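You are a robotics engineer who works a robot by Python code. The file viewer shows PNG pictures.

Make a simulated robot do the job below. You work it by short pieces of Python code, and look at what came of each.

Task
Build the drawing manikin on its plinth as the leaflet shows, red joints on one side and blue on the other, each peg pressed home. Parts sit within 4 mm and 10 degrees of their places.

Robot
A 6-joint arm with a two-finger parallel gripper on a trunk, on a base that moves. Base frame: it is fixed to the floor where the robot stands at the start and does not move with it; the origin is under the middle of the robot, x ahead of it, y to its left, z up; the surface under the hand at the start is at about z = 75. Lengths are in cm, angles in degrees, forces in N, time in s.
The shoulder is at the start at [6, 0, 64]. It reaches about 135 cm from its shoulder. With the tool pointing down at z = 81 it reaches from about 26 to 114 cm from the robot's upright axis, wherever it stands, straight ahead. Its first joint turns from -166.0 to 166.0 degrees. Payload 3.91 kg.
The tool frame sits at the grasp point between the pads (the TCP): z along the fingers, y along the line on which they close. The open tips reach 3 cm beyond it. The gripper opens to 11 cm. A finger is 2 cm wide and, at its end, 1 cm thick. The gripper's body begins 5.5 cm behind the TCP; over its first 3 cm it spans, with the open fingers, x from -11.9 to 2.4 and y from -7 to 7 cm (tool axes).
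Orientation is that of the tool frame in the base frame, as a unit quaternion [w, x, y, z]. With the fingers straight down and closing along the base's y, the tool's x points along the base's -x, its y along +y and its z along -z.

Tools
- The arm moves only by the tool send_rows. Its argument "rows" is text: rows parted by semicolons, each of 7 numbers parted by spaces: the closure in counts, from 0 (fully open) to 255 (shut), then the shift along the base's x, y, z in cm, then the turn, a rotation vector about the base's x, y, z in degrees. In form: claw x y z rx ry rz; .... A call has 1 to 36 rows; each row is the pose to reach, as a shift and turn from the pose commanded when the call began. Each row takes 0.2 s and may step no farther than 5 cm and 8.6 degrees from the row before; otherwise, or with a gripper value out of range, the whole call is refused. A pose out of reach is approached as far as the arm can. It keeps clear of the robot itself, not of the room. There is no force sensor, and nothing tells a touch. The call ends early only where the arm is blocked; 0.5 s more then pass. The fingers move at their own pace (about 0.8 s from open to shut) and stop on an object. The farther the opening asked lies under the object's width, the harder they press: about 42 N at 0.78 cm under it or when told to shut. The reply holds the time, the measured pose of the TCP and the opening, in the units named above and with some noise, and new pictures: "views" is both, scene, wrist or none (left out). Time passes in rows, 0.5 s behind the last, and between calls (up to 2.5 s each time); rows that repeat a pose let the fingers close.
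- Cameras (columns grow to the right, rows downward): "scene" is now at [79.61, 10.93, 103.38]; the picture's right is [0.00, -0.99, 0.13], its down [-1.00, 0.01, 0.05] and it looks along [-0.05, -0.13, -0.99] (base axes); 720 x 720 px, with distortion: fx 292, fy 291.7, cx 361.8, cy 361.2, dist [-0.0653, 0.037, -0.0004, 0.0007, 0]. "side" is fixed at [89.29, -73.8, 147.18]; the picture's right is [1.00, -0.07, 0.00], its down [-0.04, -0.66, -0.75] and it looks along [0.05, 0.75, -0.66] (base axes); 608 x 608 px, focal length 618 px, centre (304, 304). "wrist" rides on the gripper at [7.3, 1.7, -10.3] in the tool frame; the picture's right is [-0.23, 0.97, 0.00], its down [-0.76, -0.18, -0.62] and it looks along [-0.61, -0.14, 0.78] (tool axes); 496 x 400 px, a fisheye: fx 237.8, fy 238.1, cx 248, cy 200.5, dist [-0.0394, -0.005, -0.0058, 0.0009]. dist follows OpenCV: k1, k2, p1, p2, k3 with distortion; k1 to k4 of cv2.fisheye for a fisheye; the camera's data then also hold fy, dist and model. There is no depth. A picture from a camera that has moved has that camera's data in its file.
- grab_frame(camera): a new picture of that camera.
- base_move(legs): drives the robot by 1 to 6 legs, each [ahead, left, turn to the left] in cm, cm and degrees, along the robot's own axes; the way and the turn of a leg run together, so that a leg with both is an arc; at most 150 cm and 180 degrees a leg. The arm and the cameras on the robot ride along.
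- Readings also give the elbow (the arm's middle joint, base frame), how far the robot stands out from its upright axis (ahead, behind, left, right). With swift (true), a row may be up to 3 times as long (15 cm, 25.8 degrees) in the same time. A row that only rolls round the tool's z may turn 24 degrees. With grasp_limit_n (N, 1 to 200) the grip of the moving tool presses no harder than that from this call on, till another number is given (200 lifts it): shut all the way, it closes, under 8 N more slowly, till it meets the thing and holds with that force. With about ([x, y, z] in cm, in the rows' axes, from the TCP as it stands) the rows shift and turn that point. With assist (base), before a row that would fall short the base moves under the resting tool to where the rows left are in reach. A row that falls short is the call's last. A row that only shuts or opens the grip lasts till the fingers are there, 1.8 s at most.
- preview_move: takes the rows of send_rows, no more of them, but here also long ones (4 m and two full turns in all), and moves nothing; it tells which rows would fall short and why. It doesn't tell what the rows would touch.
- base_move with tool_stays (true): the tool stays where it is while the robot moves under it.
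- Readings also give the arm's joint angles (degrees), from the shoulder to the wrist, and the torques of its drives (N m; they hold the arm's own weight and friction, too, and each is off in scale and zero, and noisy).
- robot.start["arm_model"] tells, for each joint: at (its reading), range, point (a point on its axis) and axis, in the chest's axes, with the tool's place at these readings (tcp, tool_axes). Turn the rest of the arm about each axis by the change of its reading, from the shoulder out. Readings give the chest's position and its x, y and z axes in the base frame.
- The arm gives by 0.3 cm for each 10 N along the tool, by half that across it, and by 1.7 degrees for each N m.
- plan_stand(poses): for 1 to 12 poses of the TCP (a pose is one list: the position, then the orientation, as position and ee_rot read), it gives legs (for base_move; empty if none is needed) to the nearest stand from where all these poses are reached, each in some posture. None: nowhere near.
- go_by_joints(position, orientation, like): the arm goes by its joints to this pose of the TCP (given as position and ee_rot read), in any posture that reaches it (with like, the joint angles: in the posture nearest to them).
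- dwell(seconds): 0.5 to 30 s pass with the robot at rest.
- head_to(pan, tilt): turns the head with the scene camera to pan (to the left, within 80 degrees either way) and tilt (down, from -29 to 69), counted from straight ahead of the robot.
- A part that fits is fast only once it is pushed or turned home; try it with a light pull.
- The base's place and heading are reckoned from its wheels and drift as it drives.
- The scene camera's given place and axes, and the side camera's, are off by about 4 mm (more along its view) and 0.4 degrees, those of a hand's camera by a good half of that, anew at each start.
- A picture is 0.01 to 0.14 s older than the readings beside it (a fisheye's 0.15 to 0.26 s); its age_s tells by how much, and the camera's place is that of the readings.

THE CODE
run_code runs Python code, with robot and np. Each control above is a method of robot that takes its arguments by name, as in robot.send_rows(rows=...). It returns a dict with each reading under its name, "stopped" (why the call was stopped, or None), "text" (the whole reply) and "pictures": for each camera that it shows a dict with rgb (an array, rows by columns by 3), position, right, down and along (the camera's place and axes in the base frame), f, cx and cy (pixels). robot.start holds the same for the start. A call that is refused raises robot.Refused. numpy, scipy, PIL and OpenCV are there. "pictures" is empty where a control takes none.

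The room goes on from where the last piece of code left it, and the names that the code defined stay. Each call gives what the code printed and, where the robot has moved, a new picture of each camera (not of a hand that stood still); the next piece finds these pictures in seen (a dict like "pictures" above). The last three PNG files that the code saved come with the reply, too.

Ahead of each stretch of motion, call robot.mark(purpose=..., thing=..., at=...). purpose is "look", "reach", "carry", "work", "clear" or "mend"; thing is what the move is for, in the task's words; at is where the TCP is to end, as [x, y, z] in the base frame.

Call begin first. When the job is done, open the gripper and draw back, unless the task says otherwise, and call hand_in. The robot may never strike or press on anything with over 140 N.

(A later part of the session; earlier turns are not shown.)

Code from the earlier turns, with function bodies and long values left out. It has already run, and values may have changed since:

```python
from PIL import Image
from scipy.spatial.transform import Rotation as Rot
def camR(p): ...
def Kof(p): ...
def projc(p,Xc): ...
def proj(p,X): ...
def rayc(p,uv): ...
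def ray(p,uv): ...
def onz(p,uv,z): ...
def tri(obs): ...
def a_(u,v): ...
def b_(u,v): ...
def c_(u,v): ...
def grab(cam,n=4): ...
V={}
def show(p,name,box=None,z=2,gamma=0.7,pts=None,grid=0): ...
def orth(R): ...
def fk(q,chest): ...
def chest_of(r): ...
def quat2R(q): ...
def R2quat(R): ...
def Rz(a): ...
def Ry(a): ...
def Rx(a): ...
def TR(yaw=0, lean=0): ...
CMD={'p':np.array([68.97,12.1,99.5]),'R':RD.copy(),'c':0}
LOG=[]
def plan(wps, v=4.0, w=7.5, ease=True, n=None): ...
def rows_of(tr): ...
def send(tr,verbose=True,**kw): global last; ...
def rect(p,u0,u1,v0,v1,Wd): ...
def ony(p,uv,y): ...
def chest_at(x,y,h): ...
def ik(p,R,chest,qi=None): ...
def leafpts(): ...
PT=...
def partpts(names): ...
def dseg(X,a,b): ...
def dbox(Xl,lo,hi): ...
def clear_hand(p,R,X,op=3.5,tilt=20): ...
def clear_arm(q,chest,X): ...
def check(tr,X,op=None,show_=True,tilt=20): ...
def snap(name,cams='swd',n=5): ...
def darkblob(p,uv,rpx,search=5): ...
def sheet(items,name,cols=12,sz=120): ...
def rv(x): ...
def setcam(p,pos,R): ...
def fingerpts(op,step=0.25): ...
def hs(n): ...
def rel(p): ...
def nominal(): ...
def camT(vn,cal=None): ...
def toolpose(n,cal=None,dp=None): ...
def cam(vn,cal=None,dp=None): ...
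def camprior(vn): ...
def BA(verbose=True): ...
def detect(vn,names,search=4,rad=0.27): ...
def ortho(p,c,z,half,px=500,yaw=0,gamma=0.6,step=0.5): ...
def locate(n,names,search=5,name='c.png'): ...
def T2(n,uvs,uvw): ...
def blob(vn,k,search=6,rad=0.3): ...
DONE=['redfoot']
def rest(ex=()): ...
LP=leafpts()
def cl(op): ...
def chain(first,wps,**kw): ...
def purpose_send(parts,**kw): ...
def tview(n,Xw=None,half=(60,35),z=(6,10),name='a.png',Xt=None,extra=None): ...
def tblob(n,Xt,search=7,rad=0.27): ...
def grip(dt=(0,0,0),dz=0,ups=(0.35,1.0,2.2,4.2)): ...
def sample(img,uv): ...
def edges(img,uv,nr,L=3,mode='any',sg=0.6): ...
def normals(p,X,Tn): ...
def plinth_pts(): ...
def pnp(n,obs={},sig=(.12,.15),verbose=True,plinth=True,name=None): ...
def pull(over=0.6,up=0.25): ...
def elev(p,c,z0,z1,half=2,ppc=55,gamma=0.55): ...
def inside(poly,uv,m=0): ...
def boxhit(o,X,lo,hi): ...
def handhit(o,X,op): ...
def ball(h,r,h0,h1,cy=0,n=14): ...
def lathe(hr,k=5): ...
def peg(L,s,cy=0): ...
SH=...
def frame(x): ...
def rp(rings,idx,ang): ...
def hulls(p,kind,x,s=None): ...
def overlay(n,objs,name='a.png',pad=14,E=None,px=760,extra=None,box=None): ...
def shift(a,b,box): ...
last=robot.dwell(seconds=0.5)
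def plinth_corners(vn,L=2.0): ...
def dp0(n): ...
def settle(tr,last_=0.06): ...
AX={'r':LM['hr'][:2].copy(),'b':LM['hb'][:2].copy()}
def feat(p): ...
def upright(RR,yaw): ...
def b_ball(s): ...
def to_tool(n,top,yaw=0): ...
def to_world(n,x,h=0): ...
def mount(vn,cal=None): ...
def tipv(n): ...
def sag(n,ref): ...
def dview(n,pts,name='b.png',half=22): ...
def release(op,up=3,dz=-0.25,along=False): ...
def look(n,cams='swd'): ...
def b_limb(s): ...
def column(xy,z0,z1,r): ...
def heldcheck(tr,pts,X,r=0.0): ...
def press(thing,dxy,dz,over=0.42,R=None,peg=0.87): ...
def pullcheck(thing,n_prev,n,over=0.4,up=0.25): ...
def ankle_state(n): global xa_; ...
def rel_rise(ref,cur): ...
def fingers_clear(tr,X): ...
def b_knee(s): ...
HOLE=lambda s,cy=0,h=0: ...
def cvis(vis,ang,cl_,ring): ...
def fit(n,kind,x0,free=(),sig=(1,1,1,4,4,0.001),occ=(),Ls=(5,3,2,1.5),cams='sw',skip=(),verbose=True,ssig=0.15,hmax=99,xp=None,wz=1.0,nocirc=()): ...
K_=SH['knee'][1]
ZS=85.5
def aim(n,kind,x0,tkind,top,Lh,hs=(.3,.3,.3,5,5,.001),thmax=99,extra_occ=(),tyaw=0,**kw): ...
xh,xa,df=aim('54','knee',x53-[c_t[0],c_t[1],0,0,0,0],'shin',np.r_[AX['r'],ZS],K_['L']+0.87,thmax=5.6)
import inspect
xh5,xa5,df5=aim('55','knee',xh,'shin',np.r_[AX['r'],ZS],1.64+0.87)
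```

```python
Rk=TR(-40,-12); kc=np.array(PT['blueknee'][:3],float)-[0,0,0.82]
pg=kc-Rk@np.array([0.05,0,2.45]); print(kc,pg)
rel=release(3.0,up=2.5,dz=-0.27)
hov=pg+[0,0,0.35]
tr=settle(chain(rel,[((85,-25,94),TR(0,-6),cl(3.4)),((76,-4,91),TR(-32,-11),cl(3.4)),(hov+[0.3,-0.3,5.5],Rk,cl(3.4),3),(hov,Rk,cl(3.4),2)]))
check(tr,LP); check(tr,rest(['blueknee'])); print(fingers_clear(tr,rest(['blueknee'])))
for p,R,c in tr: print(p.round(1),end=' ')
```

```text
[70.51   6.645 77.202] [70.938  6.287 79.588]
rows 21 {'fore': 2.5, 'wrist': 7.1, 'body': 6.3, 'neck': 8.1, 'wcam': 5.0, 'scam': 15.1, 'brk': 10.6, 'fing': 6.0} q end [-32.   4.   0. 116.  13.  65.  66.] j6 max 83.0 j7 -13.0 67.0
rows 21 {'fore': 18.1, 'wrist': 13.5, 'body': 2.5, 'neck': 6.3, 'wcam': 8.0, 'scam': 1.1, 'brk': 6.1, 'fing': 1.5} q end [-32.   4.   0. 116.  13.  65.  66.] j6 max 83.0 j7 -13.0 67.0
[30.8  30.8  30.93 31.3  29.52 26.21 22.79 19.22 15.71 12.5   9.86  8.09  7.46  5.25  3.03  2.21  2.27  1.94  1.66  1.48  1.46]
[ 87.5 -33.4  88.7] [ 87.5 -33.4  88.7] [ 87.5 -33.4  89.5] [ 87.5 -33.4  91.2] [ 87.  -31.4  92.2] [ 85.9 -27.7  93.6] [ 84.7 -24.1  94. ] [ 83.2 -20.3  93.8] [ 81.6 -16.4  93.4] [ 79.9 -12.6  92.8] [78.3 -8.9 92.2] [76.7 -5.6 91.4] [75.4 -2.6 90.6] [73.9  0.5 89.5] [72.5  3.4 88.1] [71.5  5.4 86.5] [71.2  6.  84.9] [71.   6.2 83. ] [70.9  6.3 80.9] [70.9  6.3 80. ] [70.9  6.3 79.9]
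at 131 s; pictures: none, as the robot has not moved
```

```python
r=purpose_send([(('clear','red knee ball'),tr[:4]),(('reach','blue knee ball'),tr[4:])]); look('57')
x0=to_tool('57',PT['blueknee'][:3]); xk,_,E=fit('57','knee',x0,sig=(.5,.5,.3,.3,.3,.001),skip=(1,),hmax=1.3); print(x0,xk)
t_,R_=frame(xk); print('centre in tool',t_+R_[:,2]*K_['hc'],'world',to_world('57',xk,K_['hc'])[0]); overlay('57',[('knee',xk)])
```

```text
t 132.5 pos [87.5, -33.4, 91.27] err [-0.04  -0.042  0.056] rot err [0.163 0.147 0.255] open 2.94 tq [-1.07, -28.59, -0.03, -20.78, -0.08, 0.0, 0.38] stopped None
t 136.8 pos [70.96, 6.43, 80.0] err [0.022 0.143 0.062] rot err [ 0.001 -0.155  0.24 ] open 3.36 tq [-0.69, -24.31, -0.27, -19.62, 0.14, 0.1, 0.35] stopped None
knee 57 [  0.101   0.011   2.065   0.053 -11.52  -39.773] sd [0.01 0.   0.01 0.27 0.37] {} sp0:85/0.15 sc0:17/0.06 sc1:11/0.09 wp0:90/0.38
[  0.123   0.005   2.075   0.014 -11.84  -39.773] [  0.101   0.011   2.065   0.053 -11.52  -39.773]
centre in tool [-0.06   0.011  2.855] world [70.529  6.637 77.22 ]
at 137 s; pictures: scene, wrist, side, a.png
```

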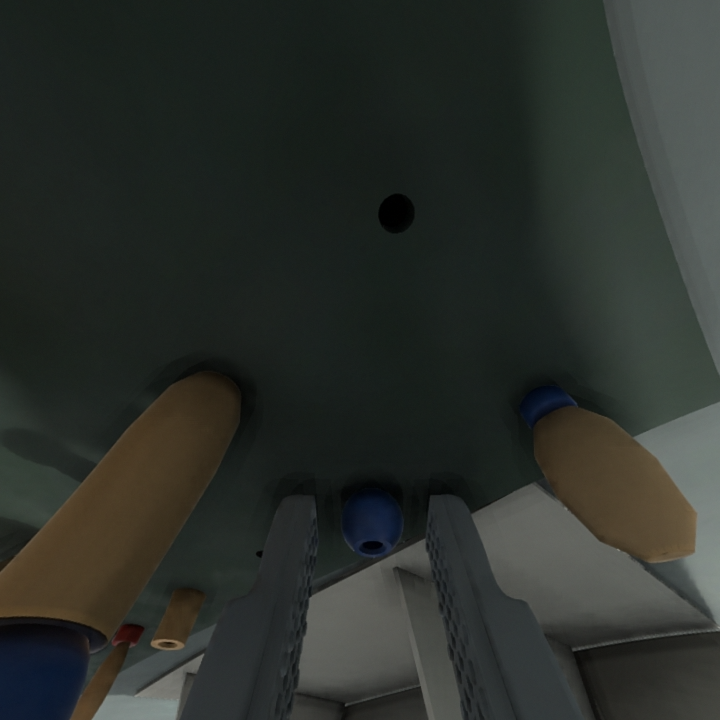

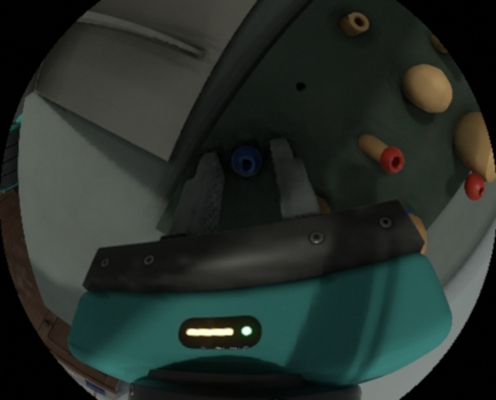

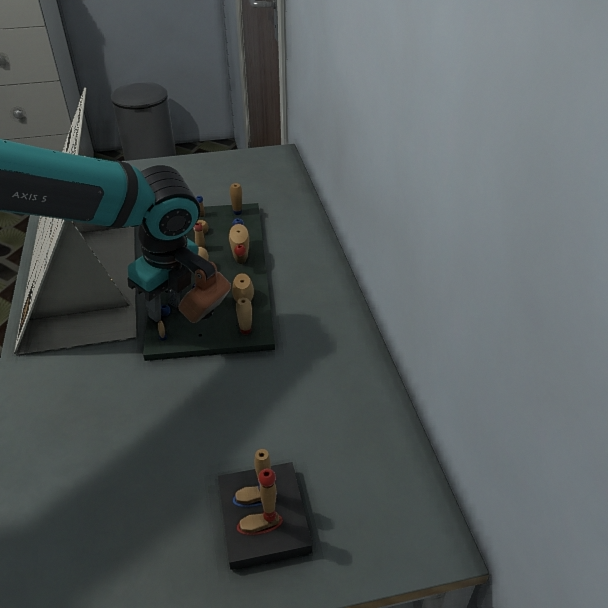

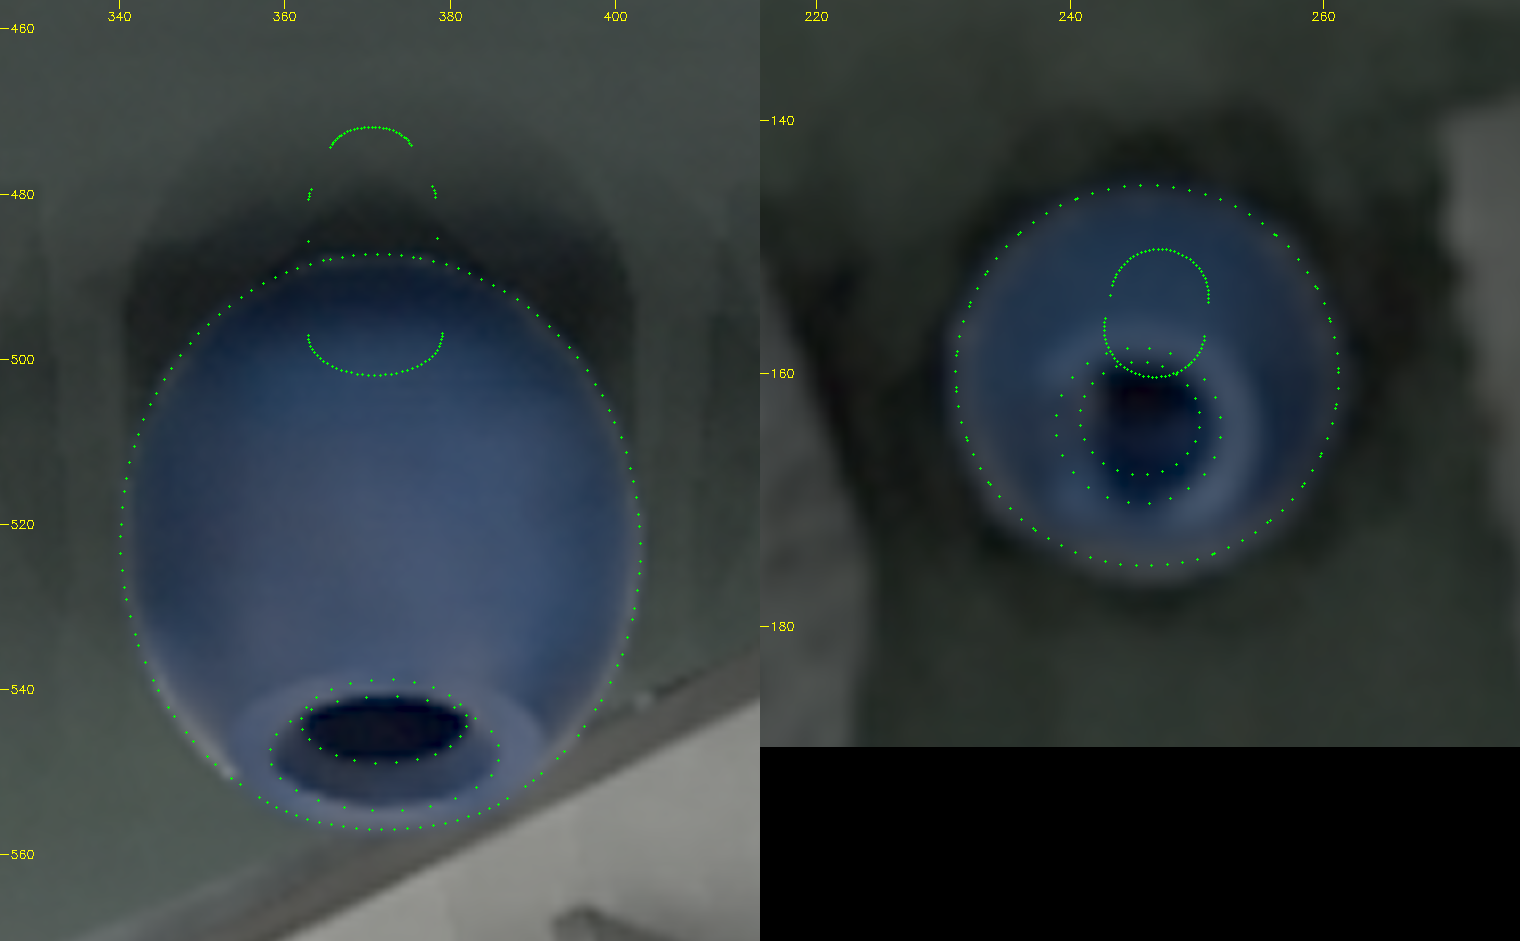

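```python
g,up=grip(dt=(0,0.01,0),dz=-0.39,ups=(0.35,1.0,2.4))
cT=np.array([0.02,0,2.47]); tgt=np.r_[AX['b']+[-0.03,0],ZS+0.81+0.87+0.85]-Rk@cT
tr=settle(chain(g+up,[(up[-1][0]+[0.3,-0.3,4],Rk,255),((74.5,-0.5,91),Rk,255),((84.5,-22,93.2),Rk,255),(tgt+[-0.2,0.6,1.3],Rk,255,3),(tgt,Rk,255,1.5)]))
check(tr,LP,op=2); check(tr,rest(['blueknee']),op=2); print(heldcheck(tr[8:],np.array([cT,cT+[-0.35,0,1.65]]),rest(['blueknee']),0.97),tgt)
r=purpose_send([(('reach','blue knee ball'),tr[:5]),(('carry','blue knee ball'),tr[5:])],grasp_limit_n=16); look('58'); DONE.append('blueknee')
x0=xk.copy(); x0[:3]+=[0.08,0,-0.38]
xh,xa,df=aim('58','knee',x0,'shin',np.r_[AX['b'],ZS],1.64+0.87,hs=(.3,.3,.3,3,3,.001))
```

```text
rows 23 {'fore': 2.4, 'wrist': 7.1, 'body': 6.0, 'neck': 8.1, 'wcam': 5.0, 'scam': 15.1, 'brk': 10.7, 'fing': 5.9} q end [  5.   7.   0. 100.   7.  83.  34.] j6 max 84.0 j7 34.0 67.0
rows 23 {'fore': 17.8, 'wrist': 13.2, 'body': 2.1, 'neck': 6.0, 'wcam': 7.6, 'scam': 0.9, 'brk': 5.7, 'fing': 1.8} q end [  5.   7.   0. 100.   7.  83.  34.] j6 max 84.0 j7 34.0 67.0
3.6 [ 87.186 -29.993  90.442]
t 138.6 pos [70.84, 6.25, 79.56] err [-0.104 -0.044  0.012] rot err [ 0.126 -0.443  0.102] open 1.85 tq [-0.85, -24.6, -0.3, -19.16, 0.12, 0.01, 0.33] stopped None
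t 143.3 pos [87.11, -29.89, 90.35] err [-0.076  0.103 -0.092] rot err [ 0.216 -0.233  0.217] open 1.85 tq [-1.12, -30.1, 0.1, -20.26, 0.1, 0.09, 0.39] stopped None
knee 58 [  0.297  -0.024   1.622  -1.988 -11.863 -39.773] sd [0.01 0.01 0.01 0.26 0.4 ] {} sp0:93/0.29 sp1:43/0.52 sc1:11/0.26 wp0:72/0.47
shin 58 [ -0.536  -0.002   4.789   0.169 -12.21  -39.764] sd [0.02 0.   0.02 0.08 0.17] {} sp0:101/0.12 sc0:35/0.07 sc1:12/0.18 sc2:13/0.10 wp0:38/0.43 wc2:8/0.32
tip [ 86.662 -29.519  86.348] hole [ 86.75  -29.671  85.585] diff [-0.087  0.151  0.763] axis [ 0.026  0.031 -0.999]
at 143 s; pictures: scene, wrist, side, a.png
```

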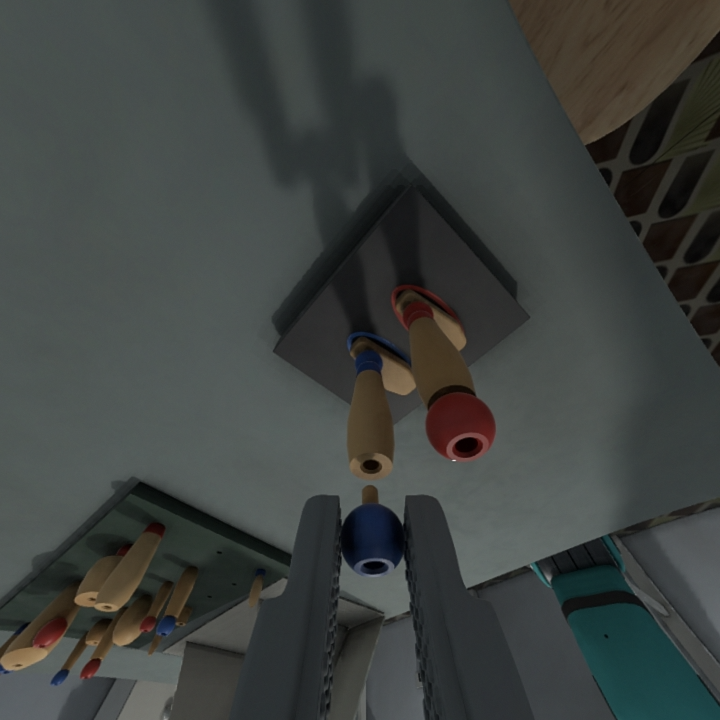

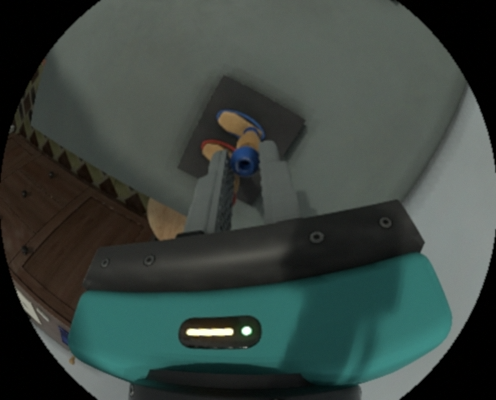

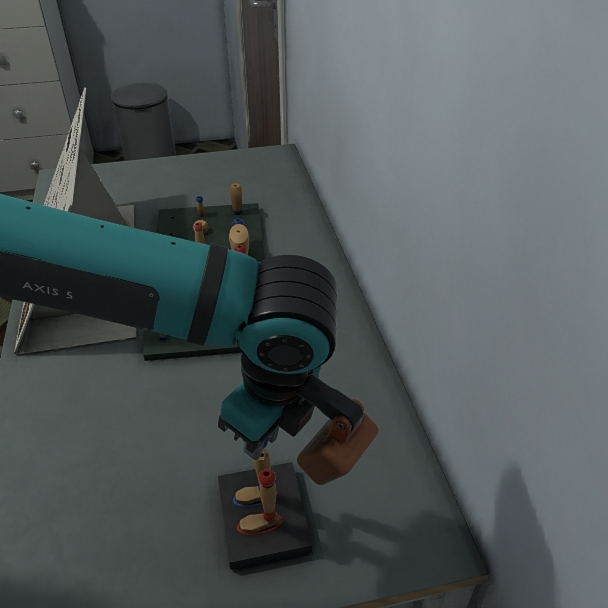

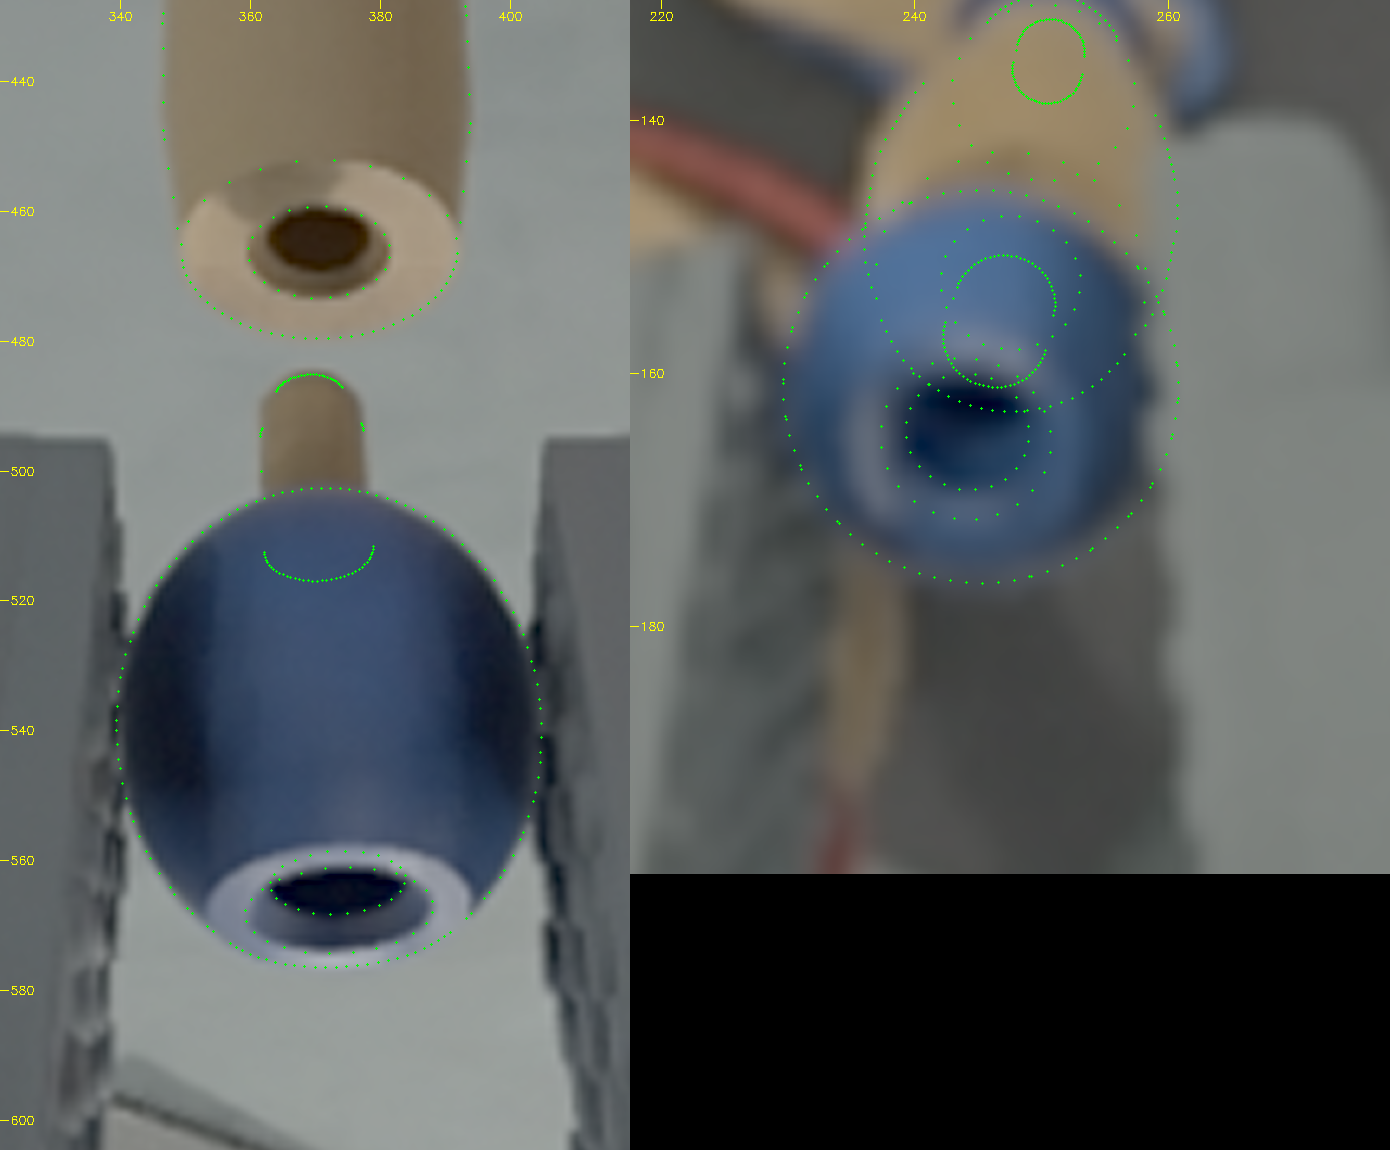

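```python
def press2(thing,n,xh,Lh,df,over=0.6,peg=0.87,k=1.0,spin=0,go=True,dxy=(0,0)):
    t,R=toolpose(n); tt,RR=frame(xh); tip=tt+RR[:,2]*Lh; a=R@RR[:,2]; v=np.cross(a,[0,0,-1.]); Q=Rz(spin)@Rot.from_rotvec(v*k).as_matrix()
    R0=CMD['R']; R1=Q@R0; p0=CMD['p']-np.r_[df[:2],0]+np.r_[dxy,0]+R0@tip-R1@tip; p0[2]+=last['position'][2]-CMD['p'][2]; free=df[2]; dz=free+peg
    zs=[free*0.4,free*0.85,free+0.17,free+0.45,free+0.75,dz+over*0.55,dz+over]
    tr=[(p0-[0,0,z],R1,255) for z in zs]
    if not go: return tr
    robot.mark(purpose='work',thing=thing,at=[float(x) for x in (p0-[0,0,dz]).round(1)])
    return send(tr)
r=press2('blue knee ball','58',xh,1.64+0.87,df,over=0.62,k=0.8); look('59')
print(toolpose('58')[0],toolpose('59')[0])
xh5,xa5,df5=aim('59','knee',xh,'shin',np.r_[AX['b'],ZS],1.64+0.87,hs=(.3,.3,.3,1,1,.001),skip=(1,))
```

```text
t 144.9 pos [87.21, -30.1, 88.64] err [-0.145 -0.055  0.543] rot err [ 0.136 -0.128  0.315] open 1.85 tq [-0.73, -24.32, 0.03, -14.82, -0.22, -0.12, 0.33] stopped None
[ 87.088 -29.984  90.382] [ 87.249 -29.994  88.595]
knee 59 [  0.436  -0.028   1.658  -1.8   -23.51  -39.773] sd [0.01 0.01 0.01 0.95 0.84] {} sp0:93/0.38 sc1:5/0.90 wp0:67/0.41
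shin 59 [ -0.016   0.027   3.21   -1.763 -12.236 -39.965] sd [0.02 0.   0.02 0.08 0.18] {} sp0:80/0.23 sc1:8/0.11 sc2:13/0.08 wp0:38/0.74 wc2:10/0.26
tip [ 86.999 -29.876  84.606] hole [ 86.708 -29.629  85.453] diff [ 0.291 -0.247 -0.847] axis [ 0.155 -0.127 -0.98 ]
at 145 s; pictures: scene, wrist, side, a.png
```

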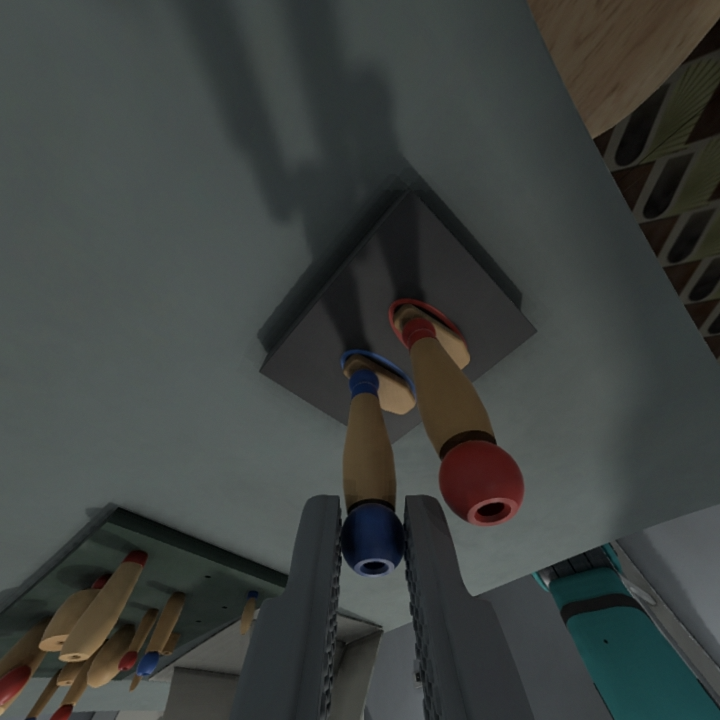

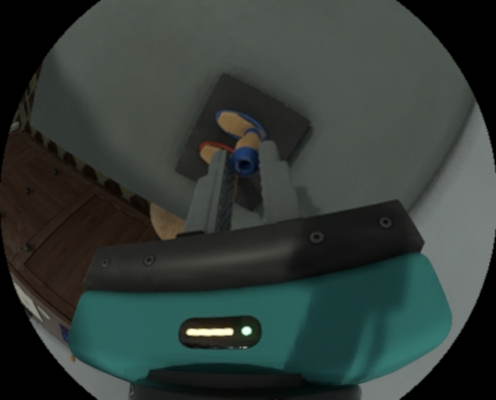

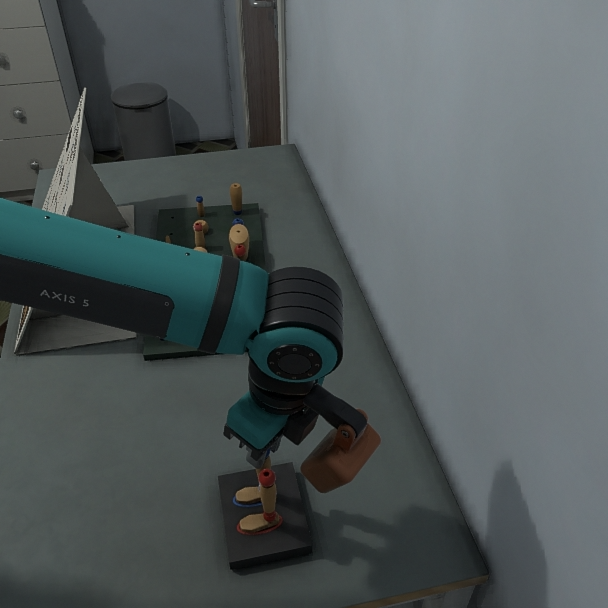

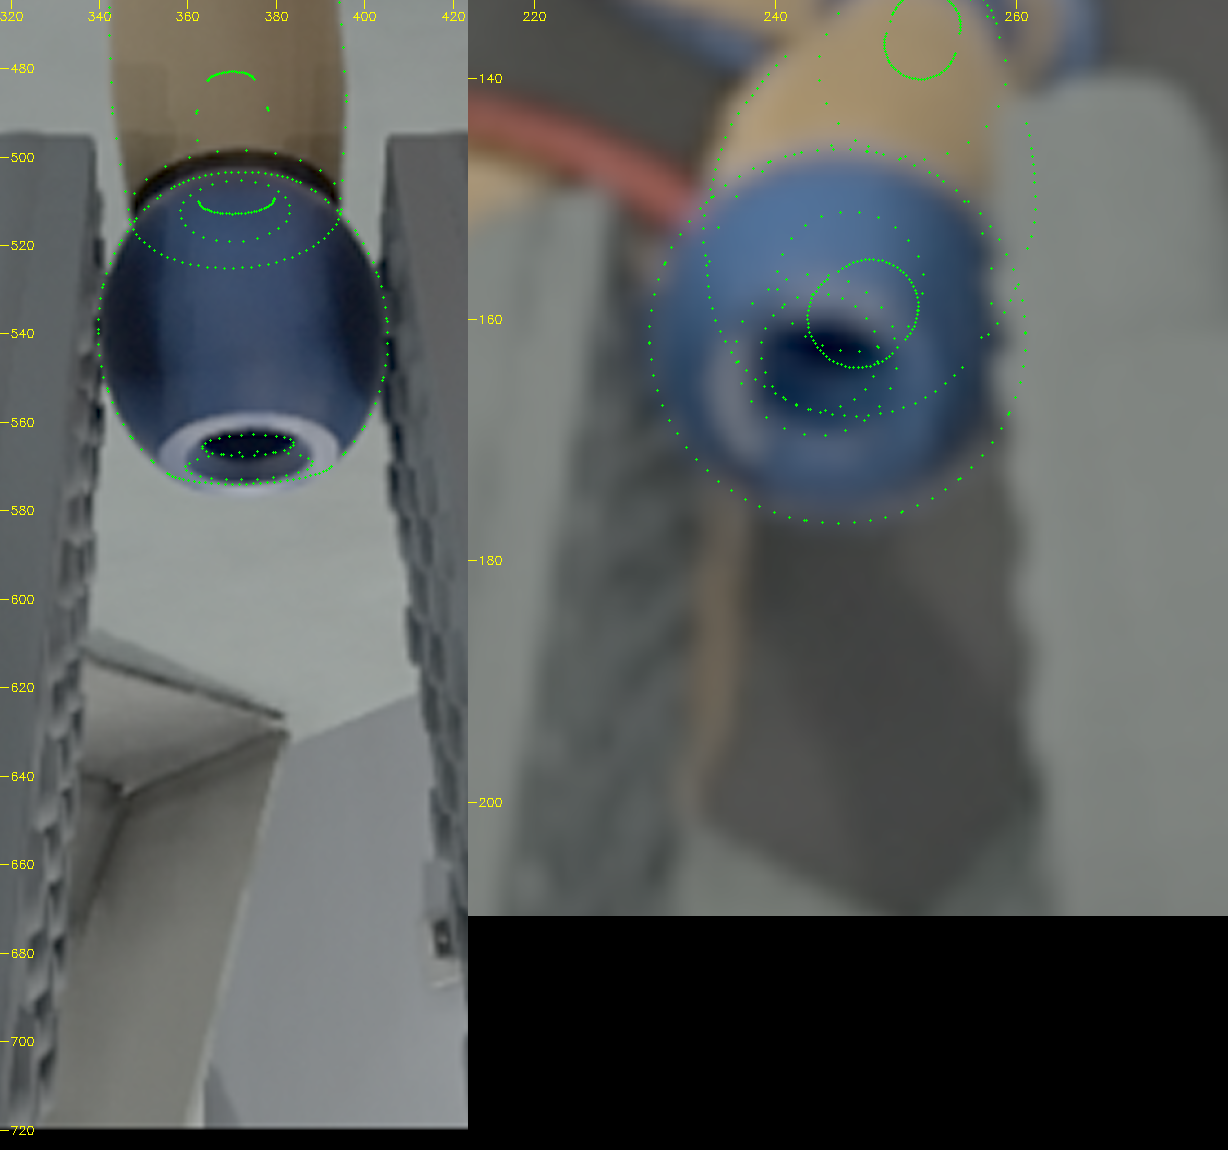

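```python
def pull2(thing,n_prev,n,up=0.27,rel=0.5,cams='swd'):
    R=CMD['R']; e=np.array(last['position'])-CMD['p']; p0=CMD['p']+np.r_[e[:2]*rel,0]; over=e[2]; z0=last['position'][2]; tq0=np.array(last['joint torques'])
    robot.mark(purpose='work',thing=thing,at=[float(x) for x in (p0+[0,0,over]).round(1)])
    r=send([(p0+[0,0,z],R,255) for z in(over*0.9,over+up*0.9,over+up)]); look(n,cams)
    print('rise by readings',round(r['position'][2]-z0,2),'by cameras',round(toolpose(n)[0][2]-toolpose(n_prev)[0][2],2),'torque change',(np.array(r['joint torques'])-tq0).round(1))
    return r
def pair(ns,box,z=4,c='s',name='a.png'):
    Image.fromarray(np.hstack([show(V[c+n],None,box,z,0.55,grid=20) for n in ns])).save(name)
r=pull2('blue knee ball','59','60'); pair(['59','60'],(320,420,540,600),3.5)
```

```text
t 145.7 pos [87.21, -29.99, 88.91] err [-0.073  0.083  0.   ] rot err [ 0.019 -0.075  0.181] open 1.85 tq [-0.76, -30.74, -0.09, -20.57, 0.0, 0.22, 0.36] stopped None
rise by readings 0.27 by cameras 0.28 torque change [-0.  -6.4 -0.1 -5.8  0.2  0.3  0. ]
at 146 s; pictures: scene, wrist, side, a.png
```

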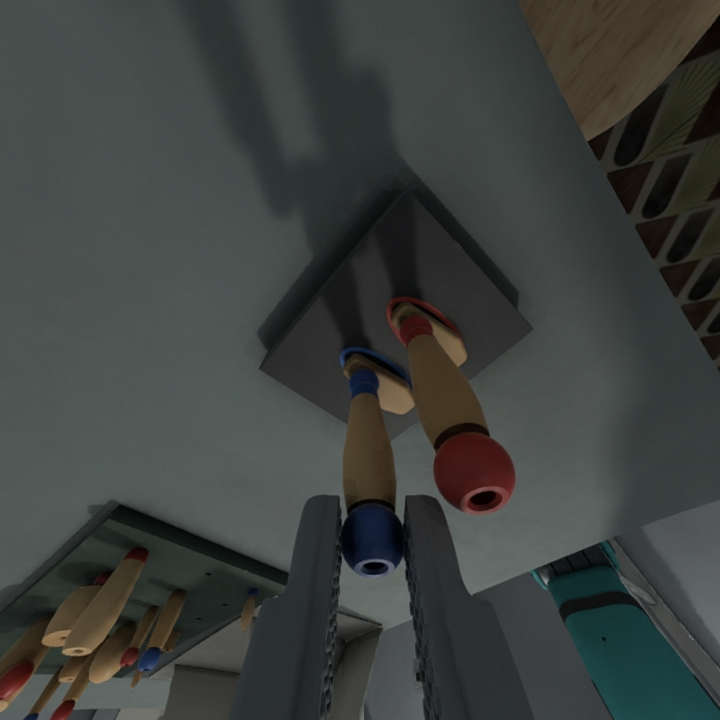

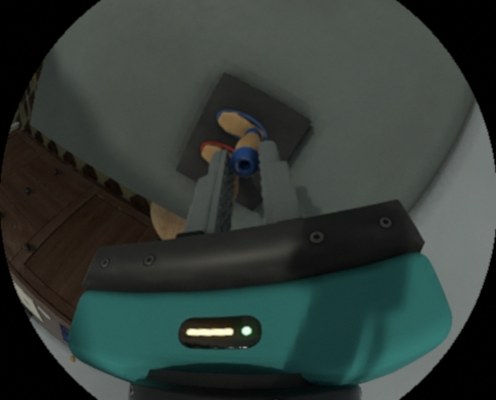

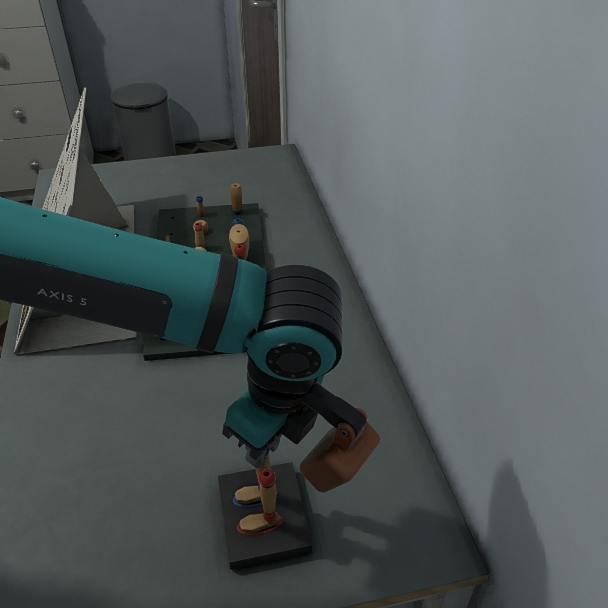

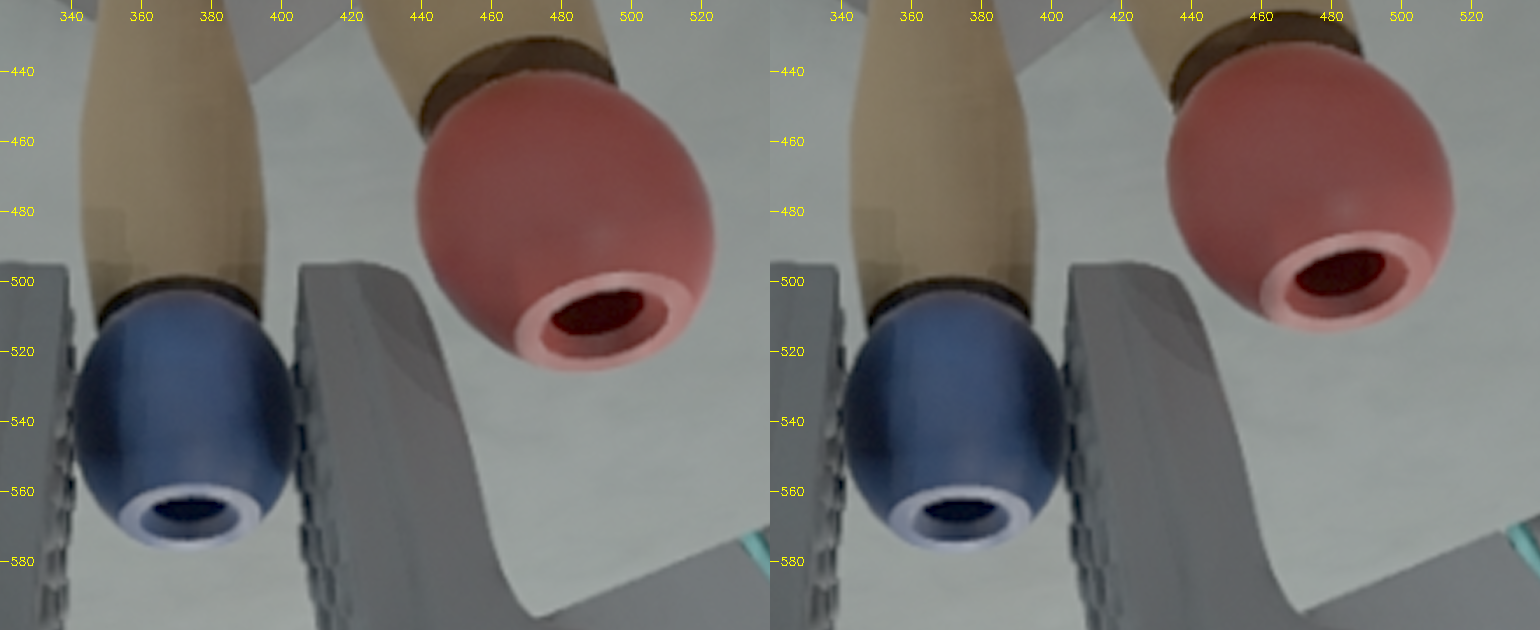

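```python
pair(['59','60'],(325,280,485,440),4.5)
pair(['59','60'],(190,95,290,185),7,c='w',name='b.png')
pair(['59','60'],(215,440,320,570),6,c='d',name='c.png')
for nm,box in dict(bluefoot=(385,380,420,418),blueankle=(348,366,382,398),bluering=(336,344,400,372),redankle=(398,312,440,345),plinthL=(250,355,285,385),plinthT=(390,180,430,205),shin=(340,420,400,490)).items():
    try: print(nm,shift(V['s59'],V['s60'],box))
    except Exception as e: print(nm,e)
```

```text
bluefoot (array([-0.04, -0.08], dtype=float32), 0.984)
blueankle (array([-0.09, -0.07], dtype=float32), 0.994)
bluering (array([-0.02, -2.26], dtype=float32), 0.854)
redankle (array([-2.65, -2.33], dtype=float32), 0.968)
plinthL (array([-0.07, -2.7 ], dtype=float32), 0.996)
plinthT (array([-2.79, -0.04], dtype=float32), 0.99)
shin (array([-0.26, -2.07], dtype=float32), 0.965)
at 146 s; pictures: a.png, b.png, c.png
```

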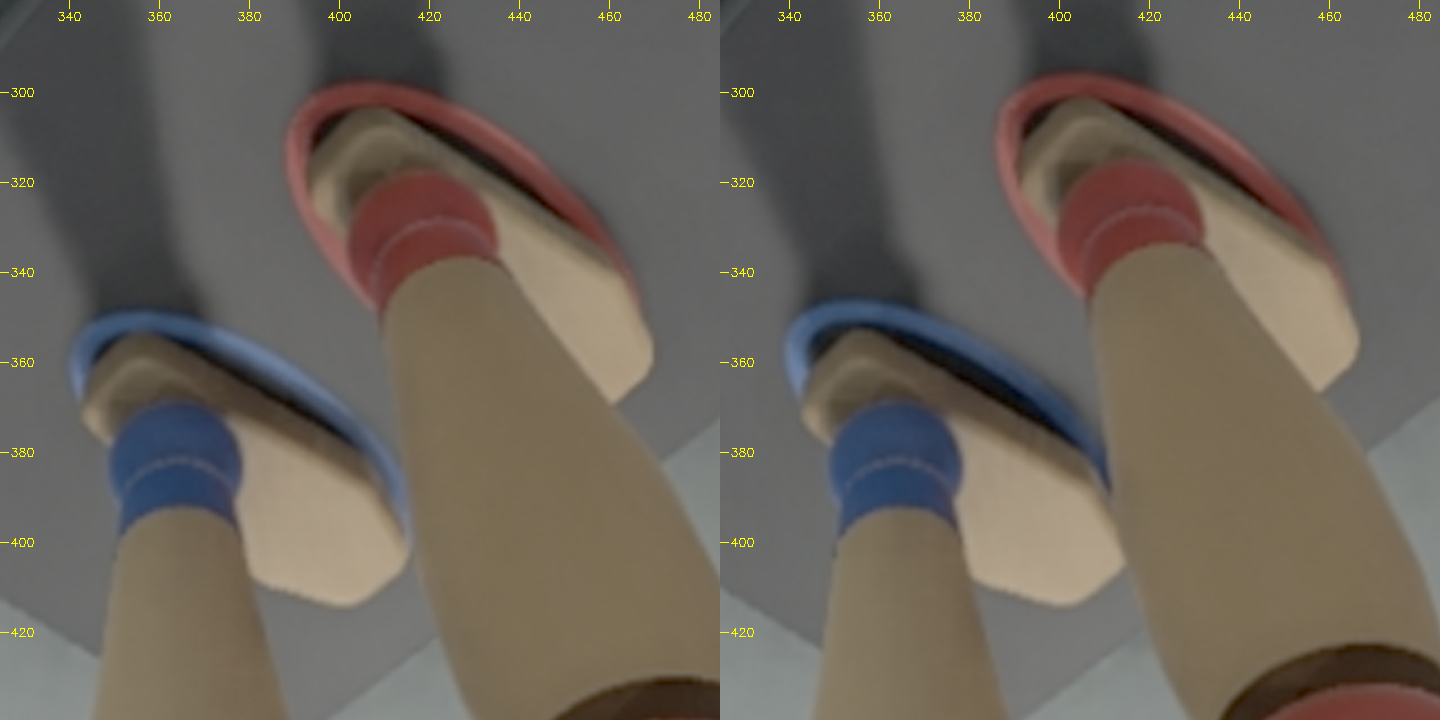

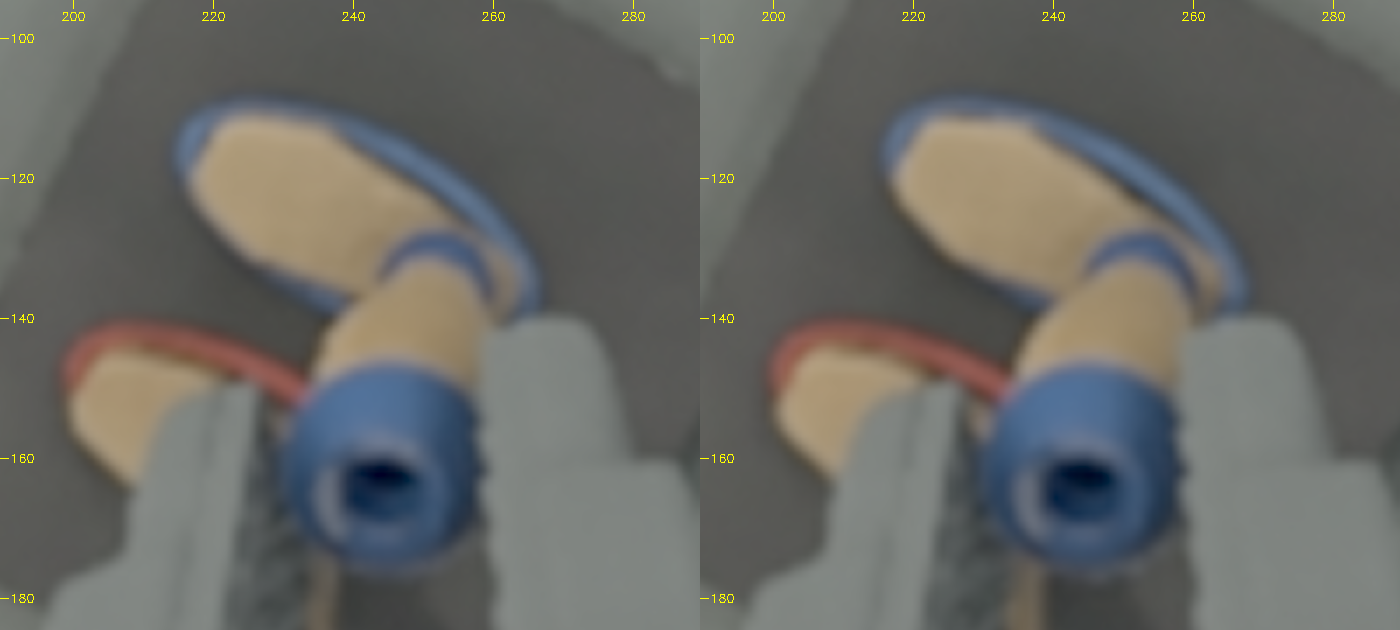

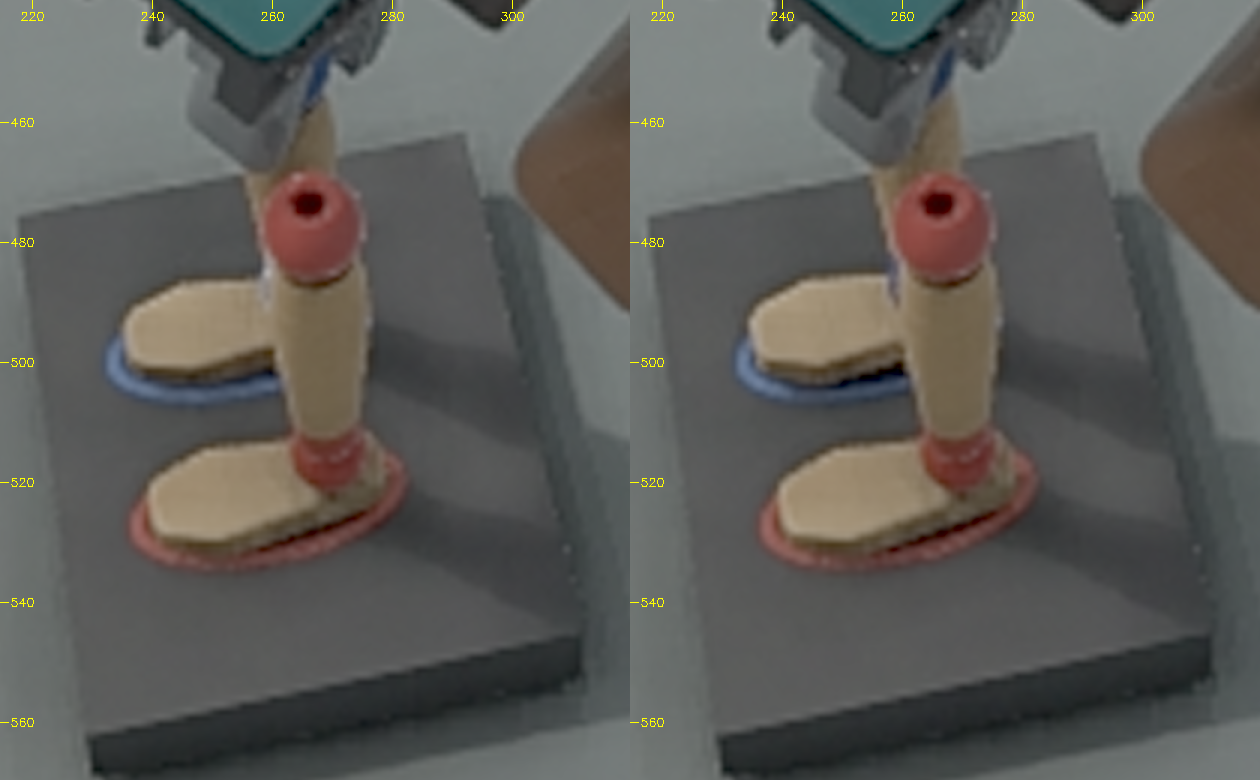

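```python
print([k[1:] for k in V if k[0]=='s'][-25:])
for i,(c,r_) in enumerate(LOG[-32:]):
    print(r_['clock'],c['p'].round(2),c['c'],'err',(np.array(r_['position'])-c['p']).round(2),'op',r_['opening'],'tq',np.round(r_['joint torques'],1))
for n in [k[1:] for k in V if k[0]=='s'][-25:]: print(n,V['s'+n]['tcp'],V['s'+n]['open'],end=' | ')
```

```text
['36', '37', '38', '39', '40', '41', '42', '43', '44', '45', '46', '47', '48', '49', '50', '51', '52', '53', '54', '55', '56', '57', '58', '59', '60']
87.9 [ 86.78 -29.47  84.36] 255 err [-0.06 -0.03  0.73] op 1.77 tq [ -1.8 -18.1  -0.1 -12.5   0.2   0.1   0.3]
88.7 [ 86.78 -29.47  85.26] 255 err [ 0.09  0.04 -0.03] op 1.77 tq [ -1.6 -28.    0.  -20.    0.4  -0.1   0.3]
89.8 [ 86.78 -29.47  87.01] 255 err [0.09 0.11 0.03] op 1.77 tq [ -0.6 -27.    0.  -20.6   0.1  -0.    0.3]
91.8 [ 86.78 -29.53  83.96] 255 err [ 0.07 -0.17  0.99] op 1.77 tq [ -1.7 -11.8  -0.1  -7.3   0.    0.2   0.4]
92.6 [ 86.78 -29.53  85.26] 255 err [0.03 0.01 0.05] op 1.78 tq [ -0.5 -28.5   0.1 -20.2  -0.    0.4   0.3]
94.8 [ 86.78 -29.53  84.16] 255 err [ 0.04 -0.01  0.77] op 1.78 tq [ -0.1 -19.2  -0.1 -13.   -0.1   0.2   0.3]
95.5 [ 86.78 -29.53  84.86] 255 err [0.08 0.02 0.11] op 1.78 tq [ -1.5 -28.   -0.3 -20.5   0.1   0.    0.3]
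96.0 [ 86.78 -29.53  84.96] 255 err [-0.04 -0.02  0.07] op 1.78 tq [ -1.9 -27.4  -0.2 -20.4   0.1   0.1   0.4]
96.7 [ 86.78 -29.53  84.66] 255 err [-0.03 -0.02  0.33] op 1.78 tq [ -1.8 -24.7   0.  -17.7   0.2  -0.1   0.4]
97.5 [ 86.78 -29.53  84.88] 255 err [-0.03 -0.01  0.07] op 1.78 tq [ -1.5 -28.2  -0.  -19.9   0.4  -0.1   0.4]
98.0 [ 86.78 -29.53  84.94] 255 err [-0.03 -0.01  0.09] op 1.78 tq [ -1.9 -27.3  -0.1 -20.1   0.3   0.    0.4]
99.4 [ 86.78 -29.53  88.81] 255 err [-0.05  0.02 -0.02] op 1.78 tq [ -0.6 -27.   -0.  -20.8   0.1  -0.    0.3]
101.6 [ 86.8  -29.55  84.06] 255 err [-0.03 -0.02  0.73] op 1.78 tq [ -1.9 -18.1  -0.1 -11.9   0.   -0.5   0.4]
102.5 [ 86.8  -29.55  84.91] 255 err [-0.   -0.11  0.09] op 1.78 tq [ -0.5 -27.4  -0.2 -19.8   0.    0.    0.3]
106.9 [ 84.7  -29.94  81.03] 197 err [ 0.   -0.03  0.22] op 2.57 tq [ -1.3 -15.6  -0.1 -19.3   0.2  -0.9   0.3]
108.8 [ 85.33 -29.92  80.18] 255 err [0.01 0.1  0.11] op 1.53 tq [ -1.  -17.1  -0.1 -19.7   0.1  -0.9   0.3]
109.9 [ 85.33 -29.92  81.48] 255 err [-0.08 -0.08  0.08] op 1.53 tq [ -0.4 -17.3  -0.1 -20.3   0.1  -0.9   0.4]
111.6 [ 85.49 -29.85  79.37] 255 err [-0.16  0.01  0.75] op 1.53 tq [ 0.3 -4.9 -0.2 -8.  -0.6  0.9  0.4]
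112.5 [ 85.3  -29.88  80.32] 255 err [ 0.05  0.04 -0.2 ] op 1.51 tq [ -0.2 -20.3  -0.  -20.5  -0.   -0.7   0.4]
113.1 [ 85.3  -29.88  80.43] 255 err [ 0.05  0.04 -0.31] op 1.51 tq [ -0.9 -21.1  -0.1 -22.9   0.3  -1.3   0.3]
114.5 [ 83.48 -30.16  82.53] 200 err [-0.13 -0.02  0.03] op 2.38 tq [ -1.1 -14.6  -0.1 -20.2   0.1  -0.8   0.4]
120.5 [69.13 36.64 79.55] 183 err [ 0.04 -0.07  0.08] op 3.12 tq [ -1.1 -45.2  -0.1 -20.   -0.1  -0.    0.4]
122.3 [69.21 36.68 79.55] 255 err [0.02 0.04 0.1 ] op 1.85 tq [ -0.7 -43.2   0.1 -19.   -0.    0.2   0.4]
128.6 [ 87.5  -33.38  90.52] 255 err [-0.08 -0.02  0.12] op 1.85 tq [ -1.1 -29.5   0.1 -20.3  -0.1  -0.1   0.4]
130.3 [ 87.54 -33.36  88.26] 255 err [-0.03  0.01  0.45] op 1.87 tq [ -1.4 -22.3  -0.  -15.    0.4  -0.1   0.4]
131.1 [ 87.54 -33.36  88.98] 255 err [-0.01 -0.03 -0.28] op 1.85 tq [ -1.3 -34.4  -0.2 -24.2  -0.1   0.    0.4]
132.5 [ 87.54 -33.36  91.21] 186 err [-0.04 -0.04  0.06] op 2.94 tq [ -1.1 -28.6  -0.  -20.8  -0.1   0.    0.4]
136.8 [70.94  6.29 79.94] 177 err [0.02 0.14 0.06] op 3.36 tq [ -0.7 -24.3  -0.3 -19.6   0.1   0.1   0.4]
138.6 [70.94  6.29 79.55] 255 err [-0.1  -0.04  0.01] op 1.85 tq [ -0.8 -24.6  -0.3 -19.2   0.1   0.    0.3]
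143.3 [ 87.19 -29.99  90.44] 255 err [-0.08  0.1  -0.09] op 1.85 tq [ -1.1 -30.1   0.1 -20.3   0.1   0.1   0.4]
144.9 [ 87.36 -30.05  88.1 ] 255 err [-0.15 -0.05  0.54] op 1.85 tq [ -0.7 -24.3   0.  -14.8  -0.2  -0.1   0.3]
145.7 [ 87.28 -30.07  88.91] 255 err [-0.07  0.08  0.  ] op 1.85 tq [ -0.8 -30.7  -0.1 -20.6   0.    0.2   0.4]
36 [ 86.85 -29.7   84.95] 1.77 | 37 [ 86.81 -29.52  85.31] 1.78 | 38 [ 86.82 -29.54  84.93] 1.78 | 39 [ 86.86 -29.51  84.97] 1.78 | 40 [ 86.74 -29.55  85.03] 1.78 | 41 [ 86.75 -29.55  84.99] 1.78 | 42 [ 86.75 -29.54  84.95] 1.78 | 43 [ 86.75 -29.54  85.03] 1.78 | 44 [ 86.73 -29.51  88.79] 1.78 | 45 [ 86.77 -29.57  84.79] 1.78 | 46 [ 86.8  -29.66  85.  ] 1.78 | 47 [ 84.7  -29.97  81.25] 2.57 | 48 [ 85.34 -29.82  80.29] 1.53 | 49 [ 85.25 -30.    81.56] 1.53 | 50 [ 85.33 -29.84  80.12] 1.53 | 51 [ 85.35 -29.84  80.12] 1.51 | 52 [ 85.35 -29.84  80.12] 1.51 | 53 [69.17 36.57 79.63] 3.12 | 54 [ 87.42 -33.4   90.64] 1.85 | 55 [ 87.51 -33.35  88.71] 1.87 | 56 [ 87.53 -33.39  88.7 ] 1.85 | 57 [70.96  6.43 80.  ] 3.36 | 58 [ 87.11 -29.89  90.35] 1.85 | 59 [ 87.21 -30.1   88.64] 1.85 | 60 [ 87.21 -29.99  88.91] 1.85 |
at 146 s; pictures: none, as the robot has not moved
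```

```python
res={}
for n in ['54','55','56','58','59','60']:
    pnp(n,{},verbose=False); o=[]
    for s in 'rb':
        x0=to_tool(n,np.r_[AX[s]-[0.06,0],ZS]); occ=[]
        if s=='r' and n!='54' or (s=='b' and n in('59','60')): occ=[('knee',to_tool(n,np.r_[AX[s]-[0.06,0],ZS+1.62]))]
        x,_,E=fit(n,'shin',x0,sig=(.4,.4,.3,2,2,.001),occ=occ,Ls=(6,4,2,1.5),skip=(1,),verbose=False,cams='sw')
        a,Rw=to_world(n,x); b,_=to_world(n,x,5.4); o+=[a,b]; res[n,s]=x
    print(n,'red top',o[0].round(2),'band',o[1].round(2),'| blue top',o[2].round(2),'band',o[3].round(2),'| d top',(o[2]-o[0]).round(2),'d band',(o[3]-o[1]).round(2))
pair(['54','55','56'],(275,350,400,460),4)
pair(['58','59','60'],(330,280,470,420),3.6,name='b.png')
```

```text
54 red top [ 87.35 -33.42  85.47] band [ 87.39 -33.4   80.07] | blue top [ 86.73 -29.68  85.54] band [ 86.78 -29.67  80.14] | d top [-0.62  3.74  0.07] d band [-0.61  3.73  0.07]
55 red top [ 87.22 -33.39  85.54] band [ 87.43 -33.37  80.14] | blue top [ 86.79 -29.66  85.58] band [ 86.81 -29.67  80.18] | d top [-0.43  3.72  0.04] d band [-0.62  3.71  0.04]
56 red top [ 87.27 -33.4   85.51] band [ 87.43 -33.39  80.11] | blue top [ 86.8  -29.65  85.59] band [ 86.82 -29.66  80.19] | d top [-0.47  3.75  0.08] d band [-0.6   3.73  0.08]
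58 red top [ 87.41 -33.38  85.49] band [ 87.43 -33.39  80.09] | blue top [ 86.79 -29.6   85.56] band [ 86.85 -29.64  80.16] | d top [-0.62  3.78  0.07] d band [-0.58  3.75  0.07]
59 red top [ 87.38 -33.39  85.45] band [ 87.4  -33.39  80.05] | blue top [ 86.87 -29.6   85.45] band [ 86.89 -29.61  80.05] | d top [-0.51  3.79  0.  ] d band [-0.51  3.78  0.  ]
60 red top [ 87.39 -33.38  85.44] band [ 87.41 -33.39  80.04] | blue top [ 86.77 -29.61  85.75] band [ 86.87 -29.69  80.35] | d top [-0.62  3.77  0.32] d band [-0.54  3.7   0.32]
at 146 s; pictures: a.png, b.png
```

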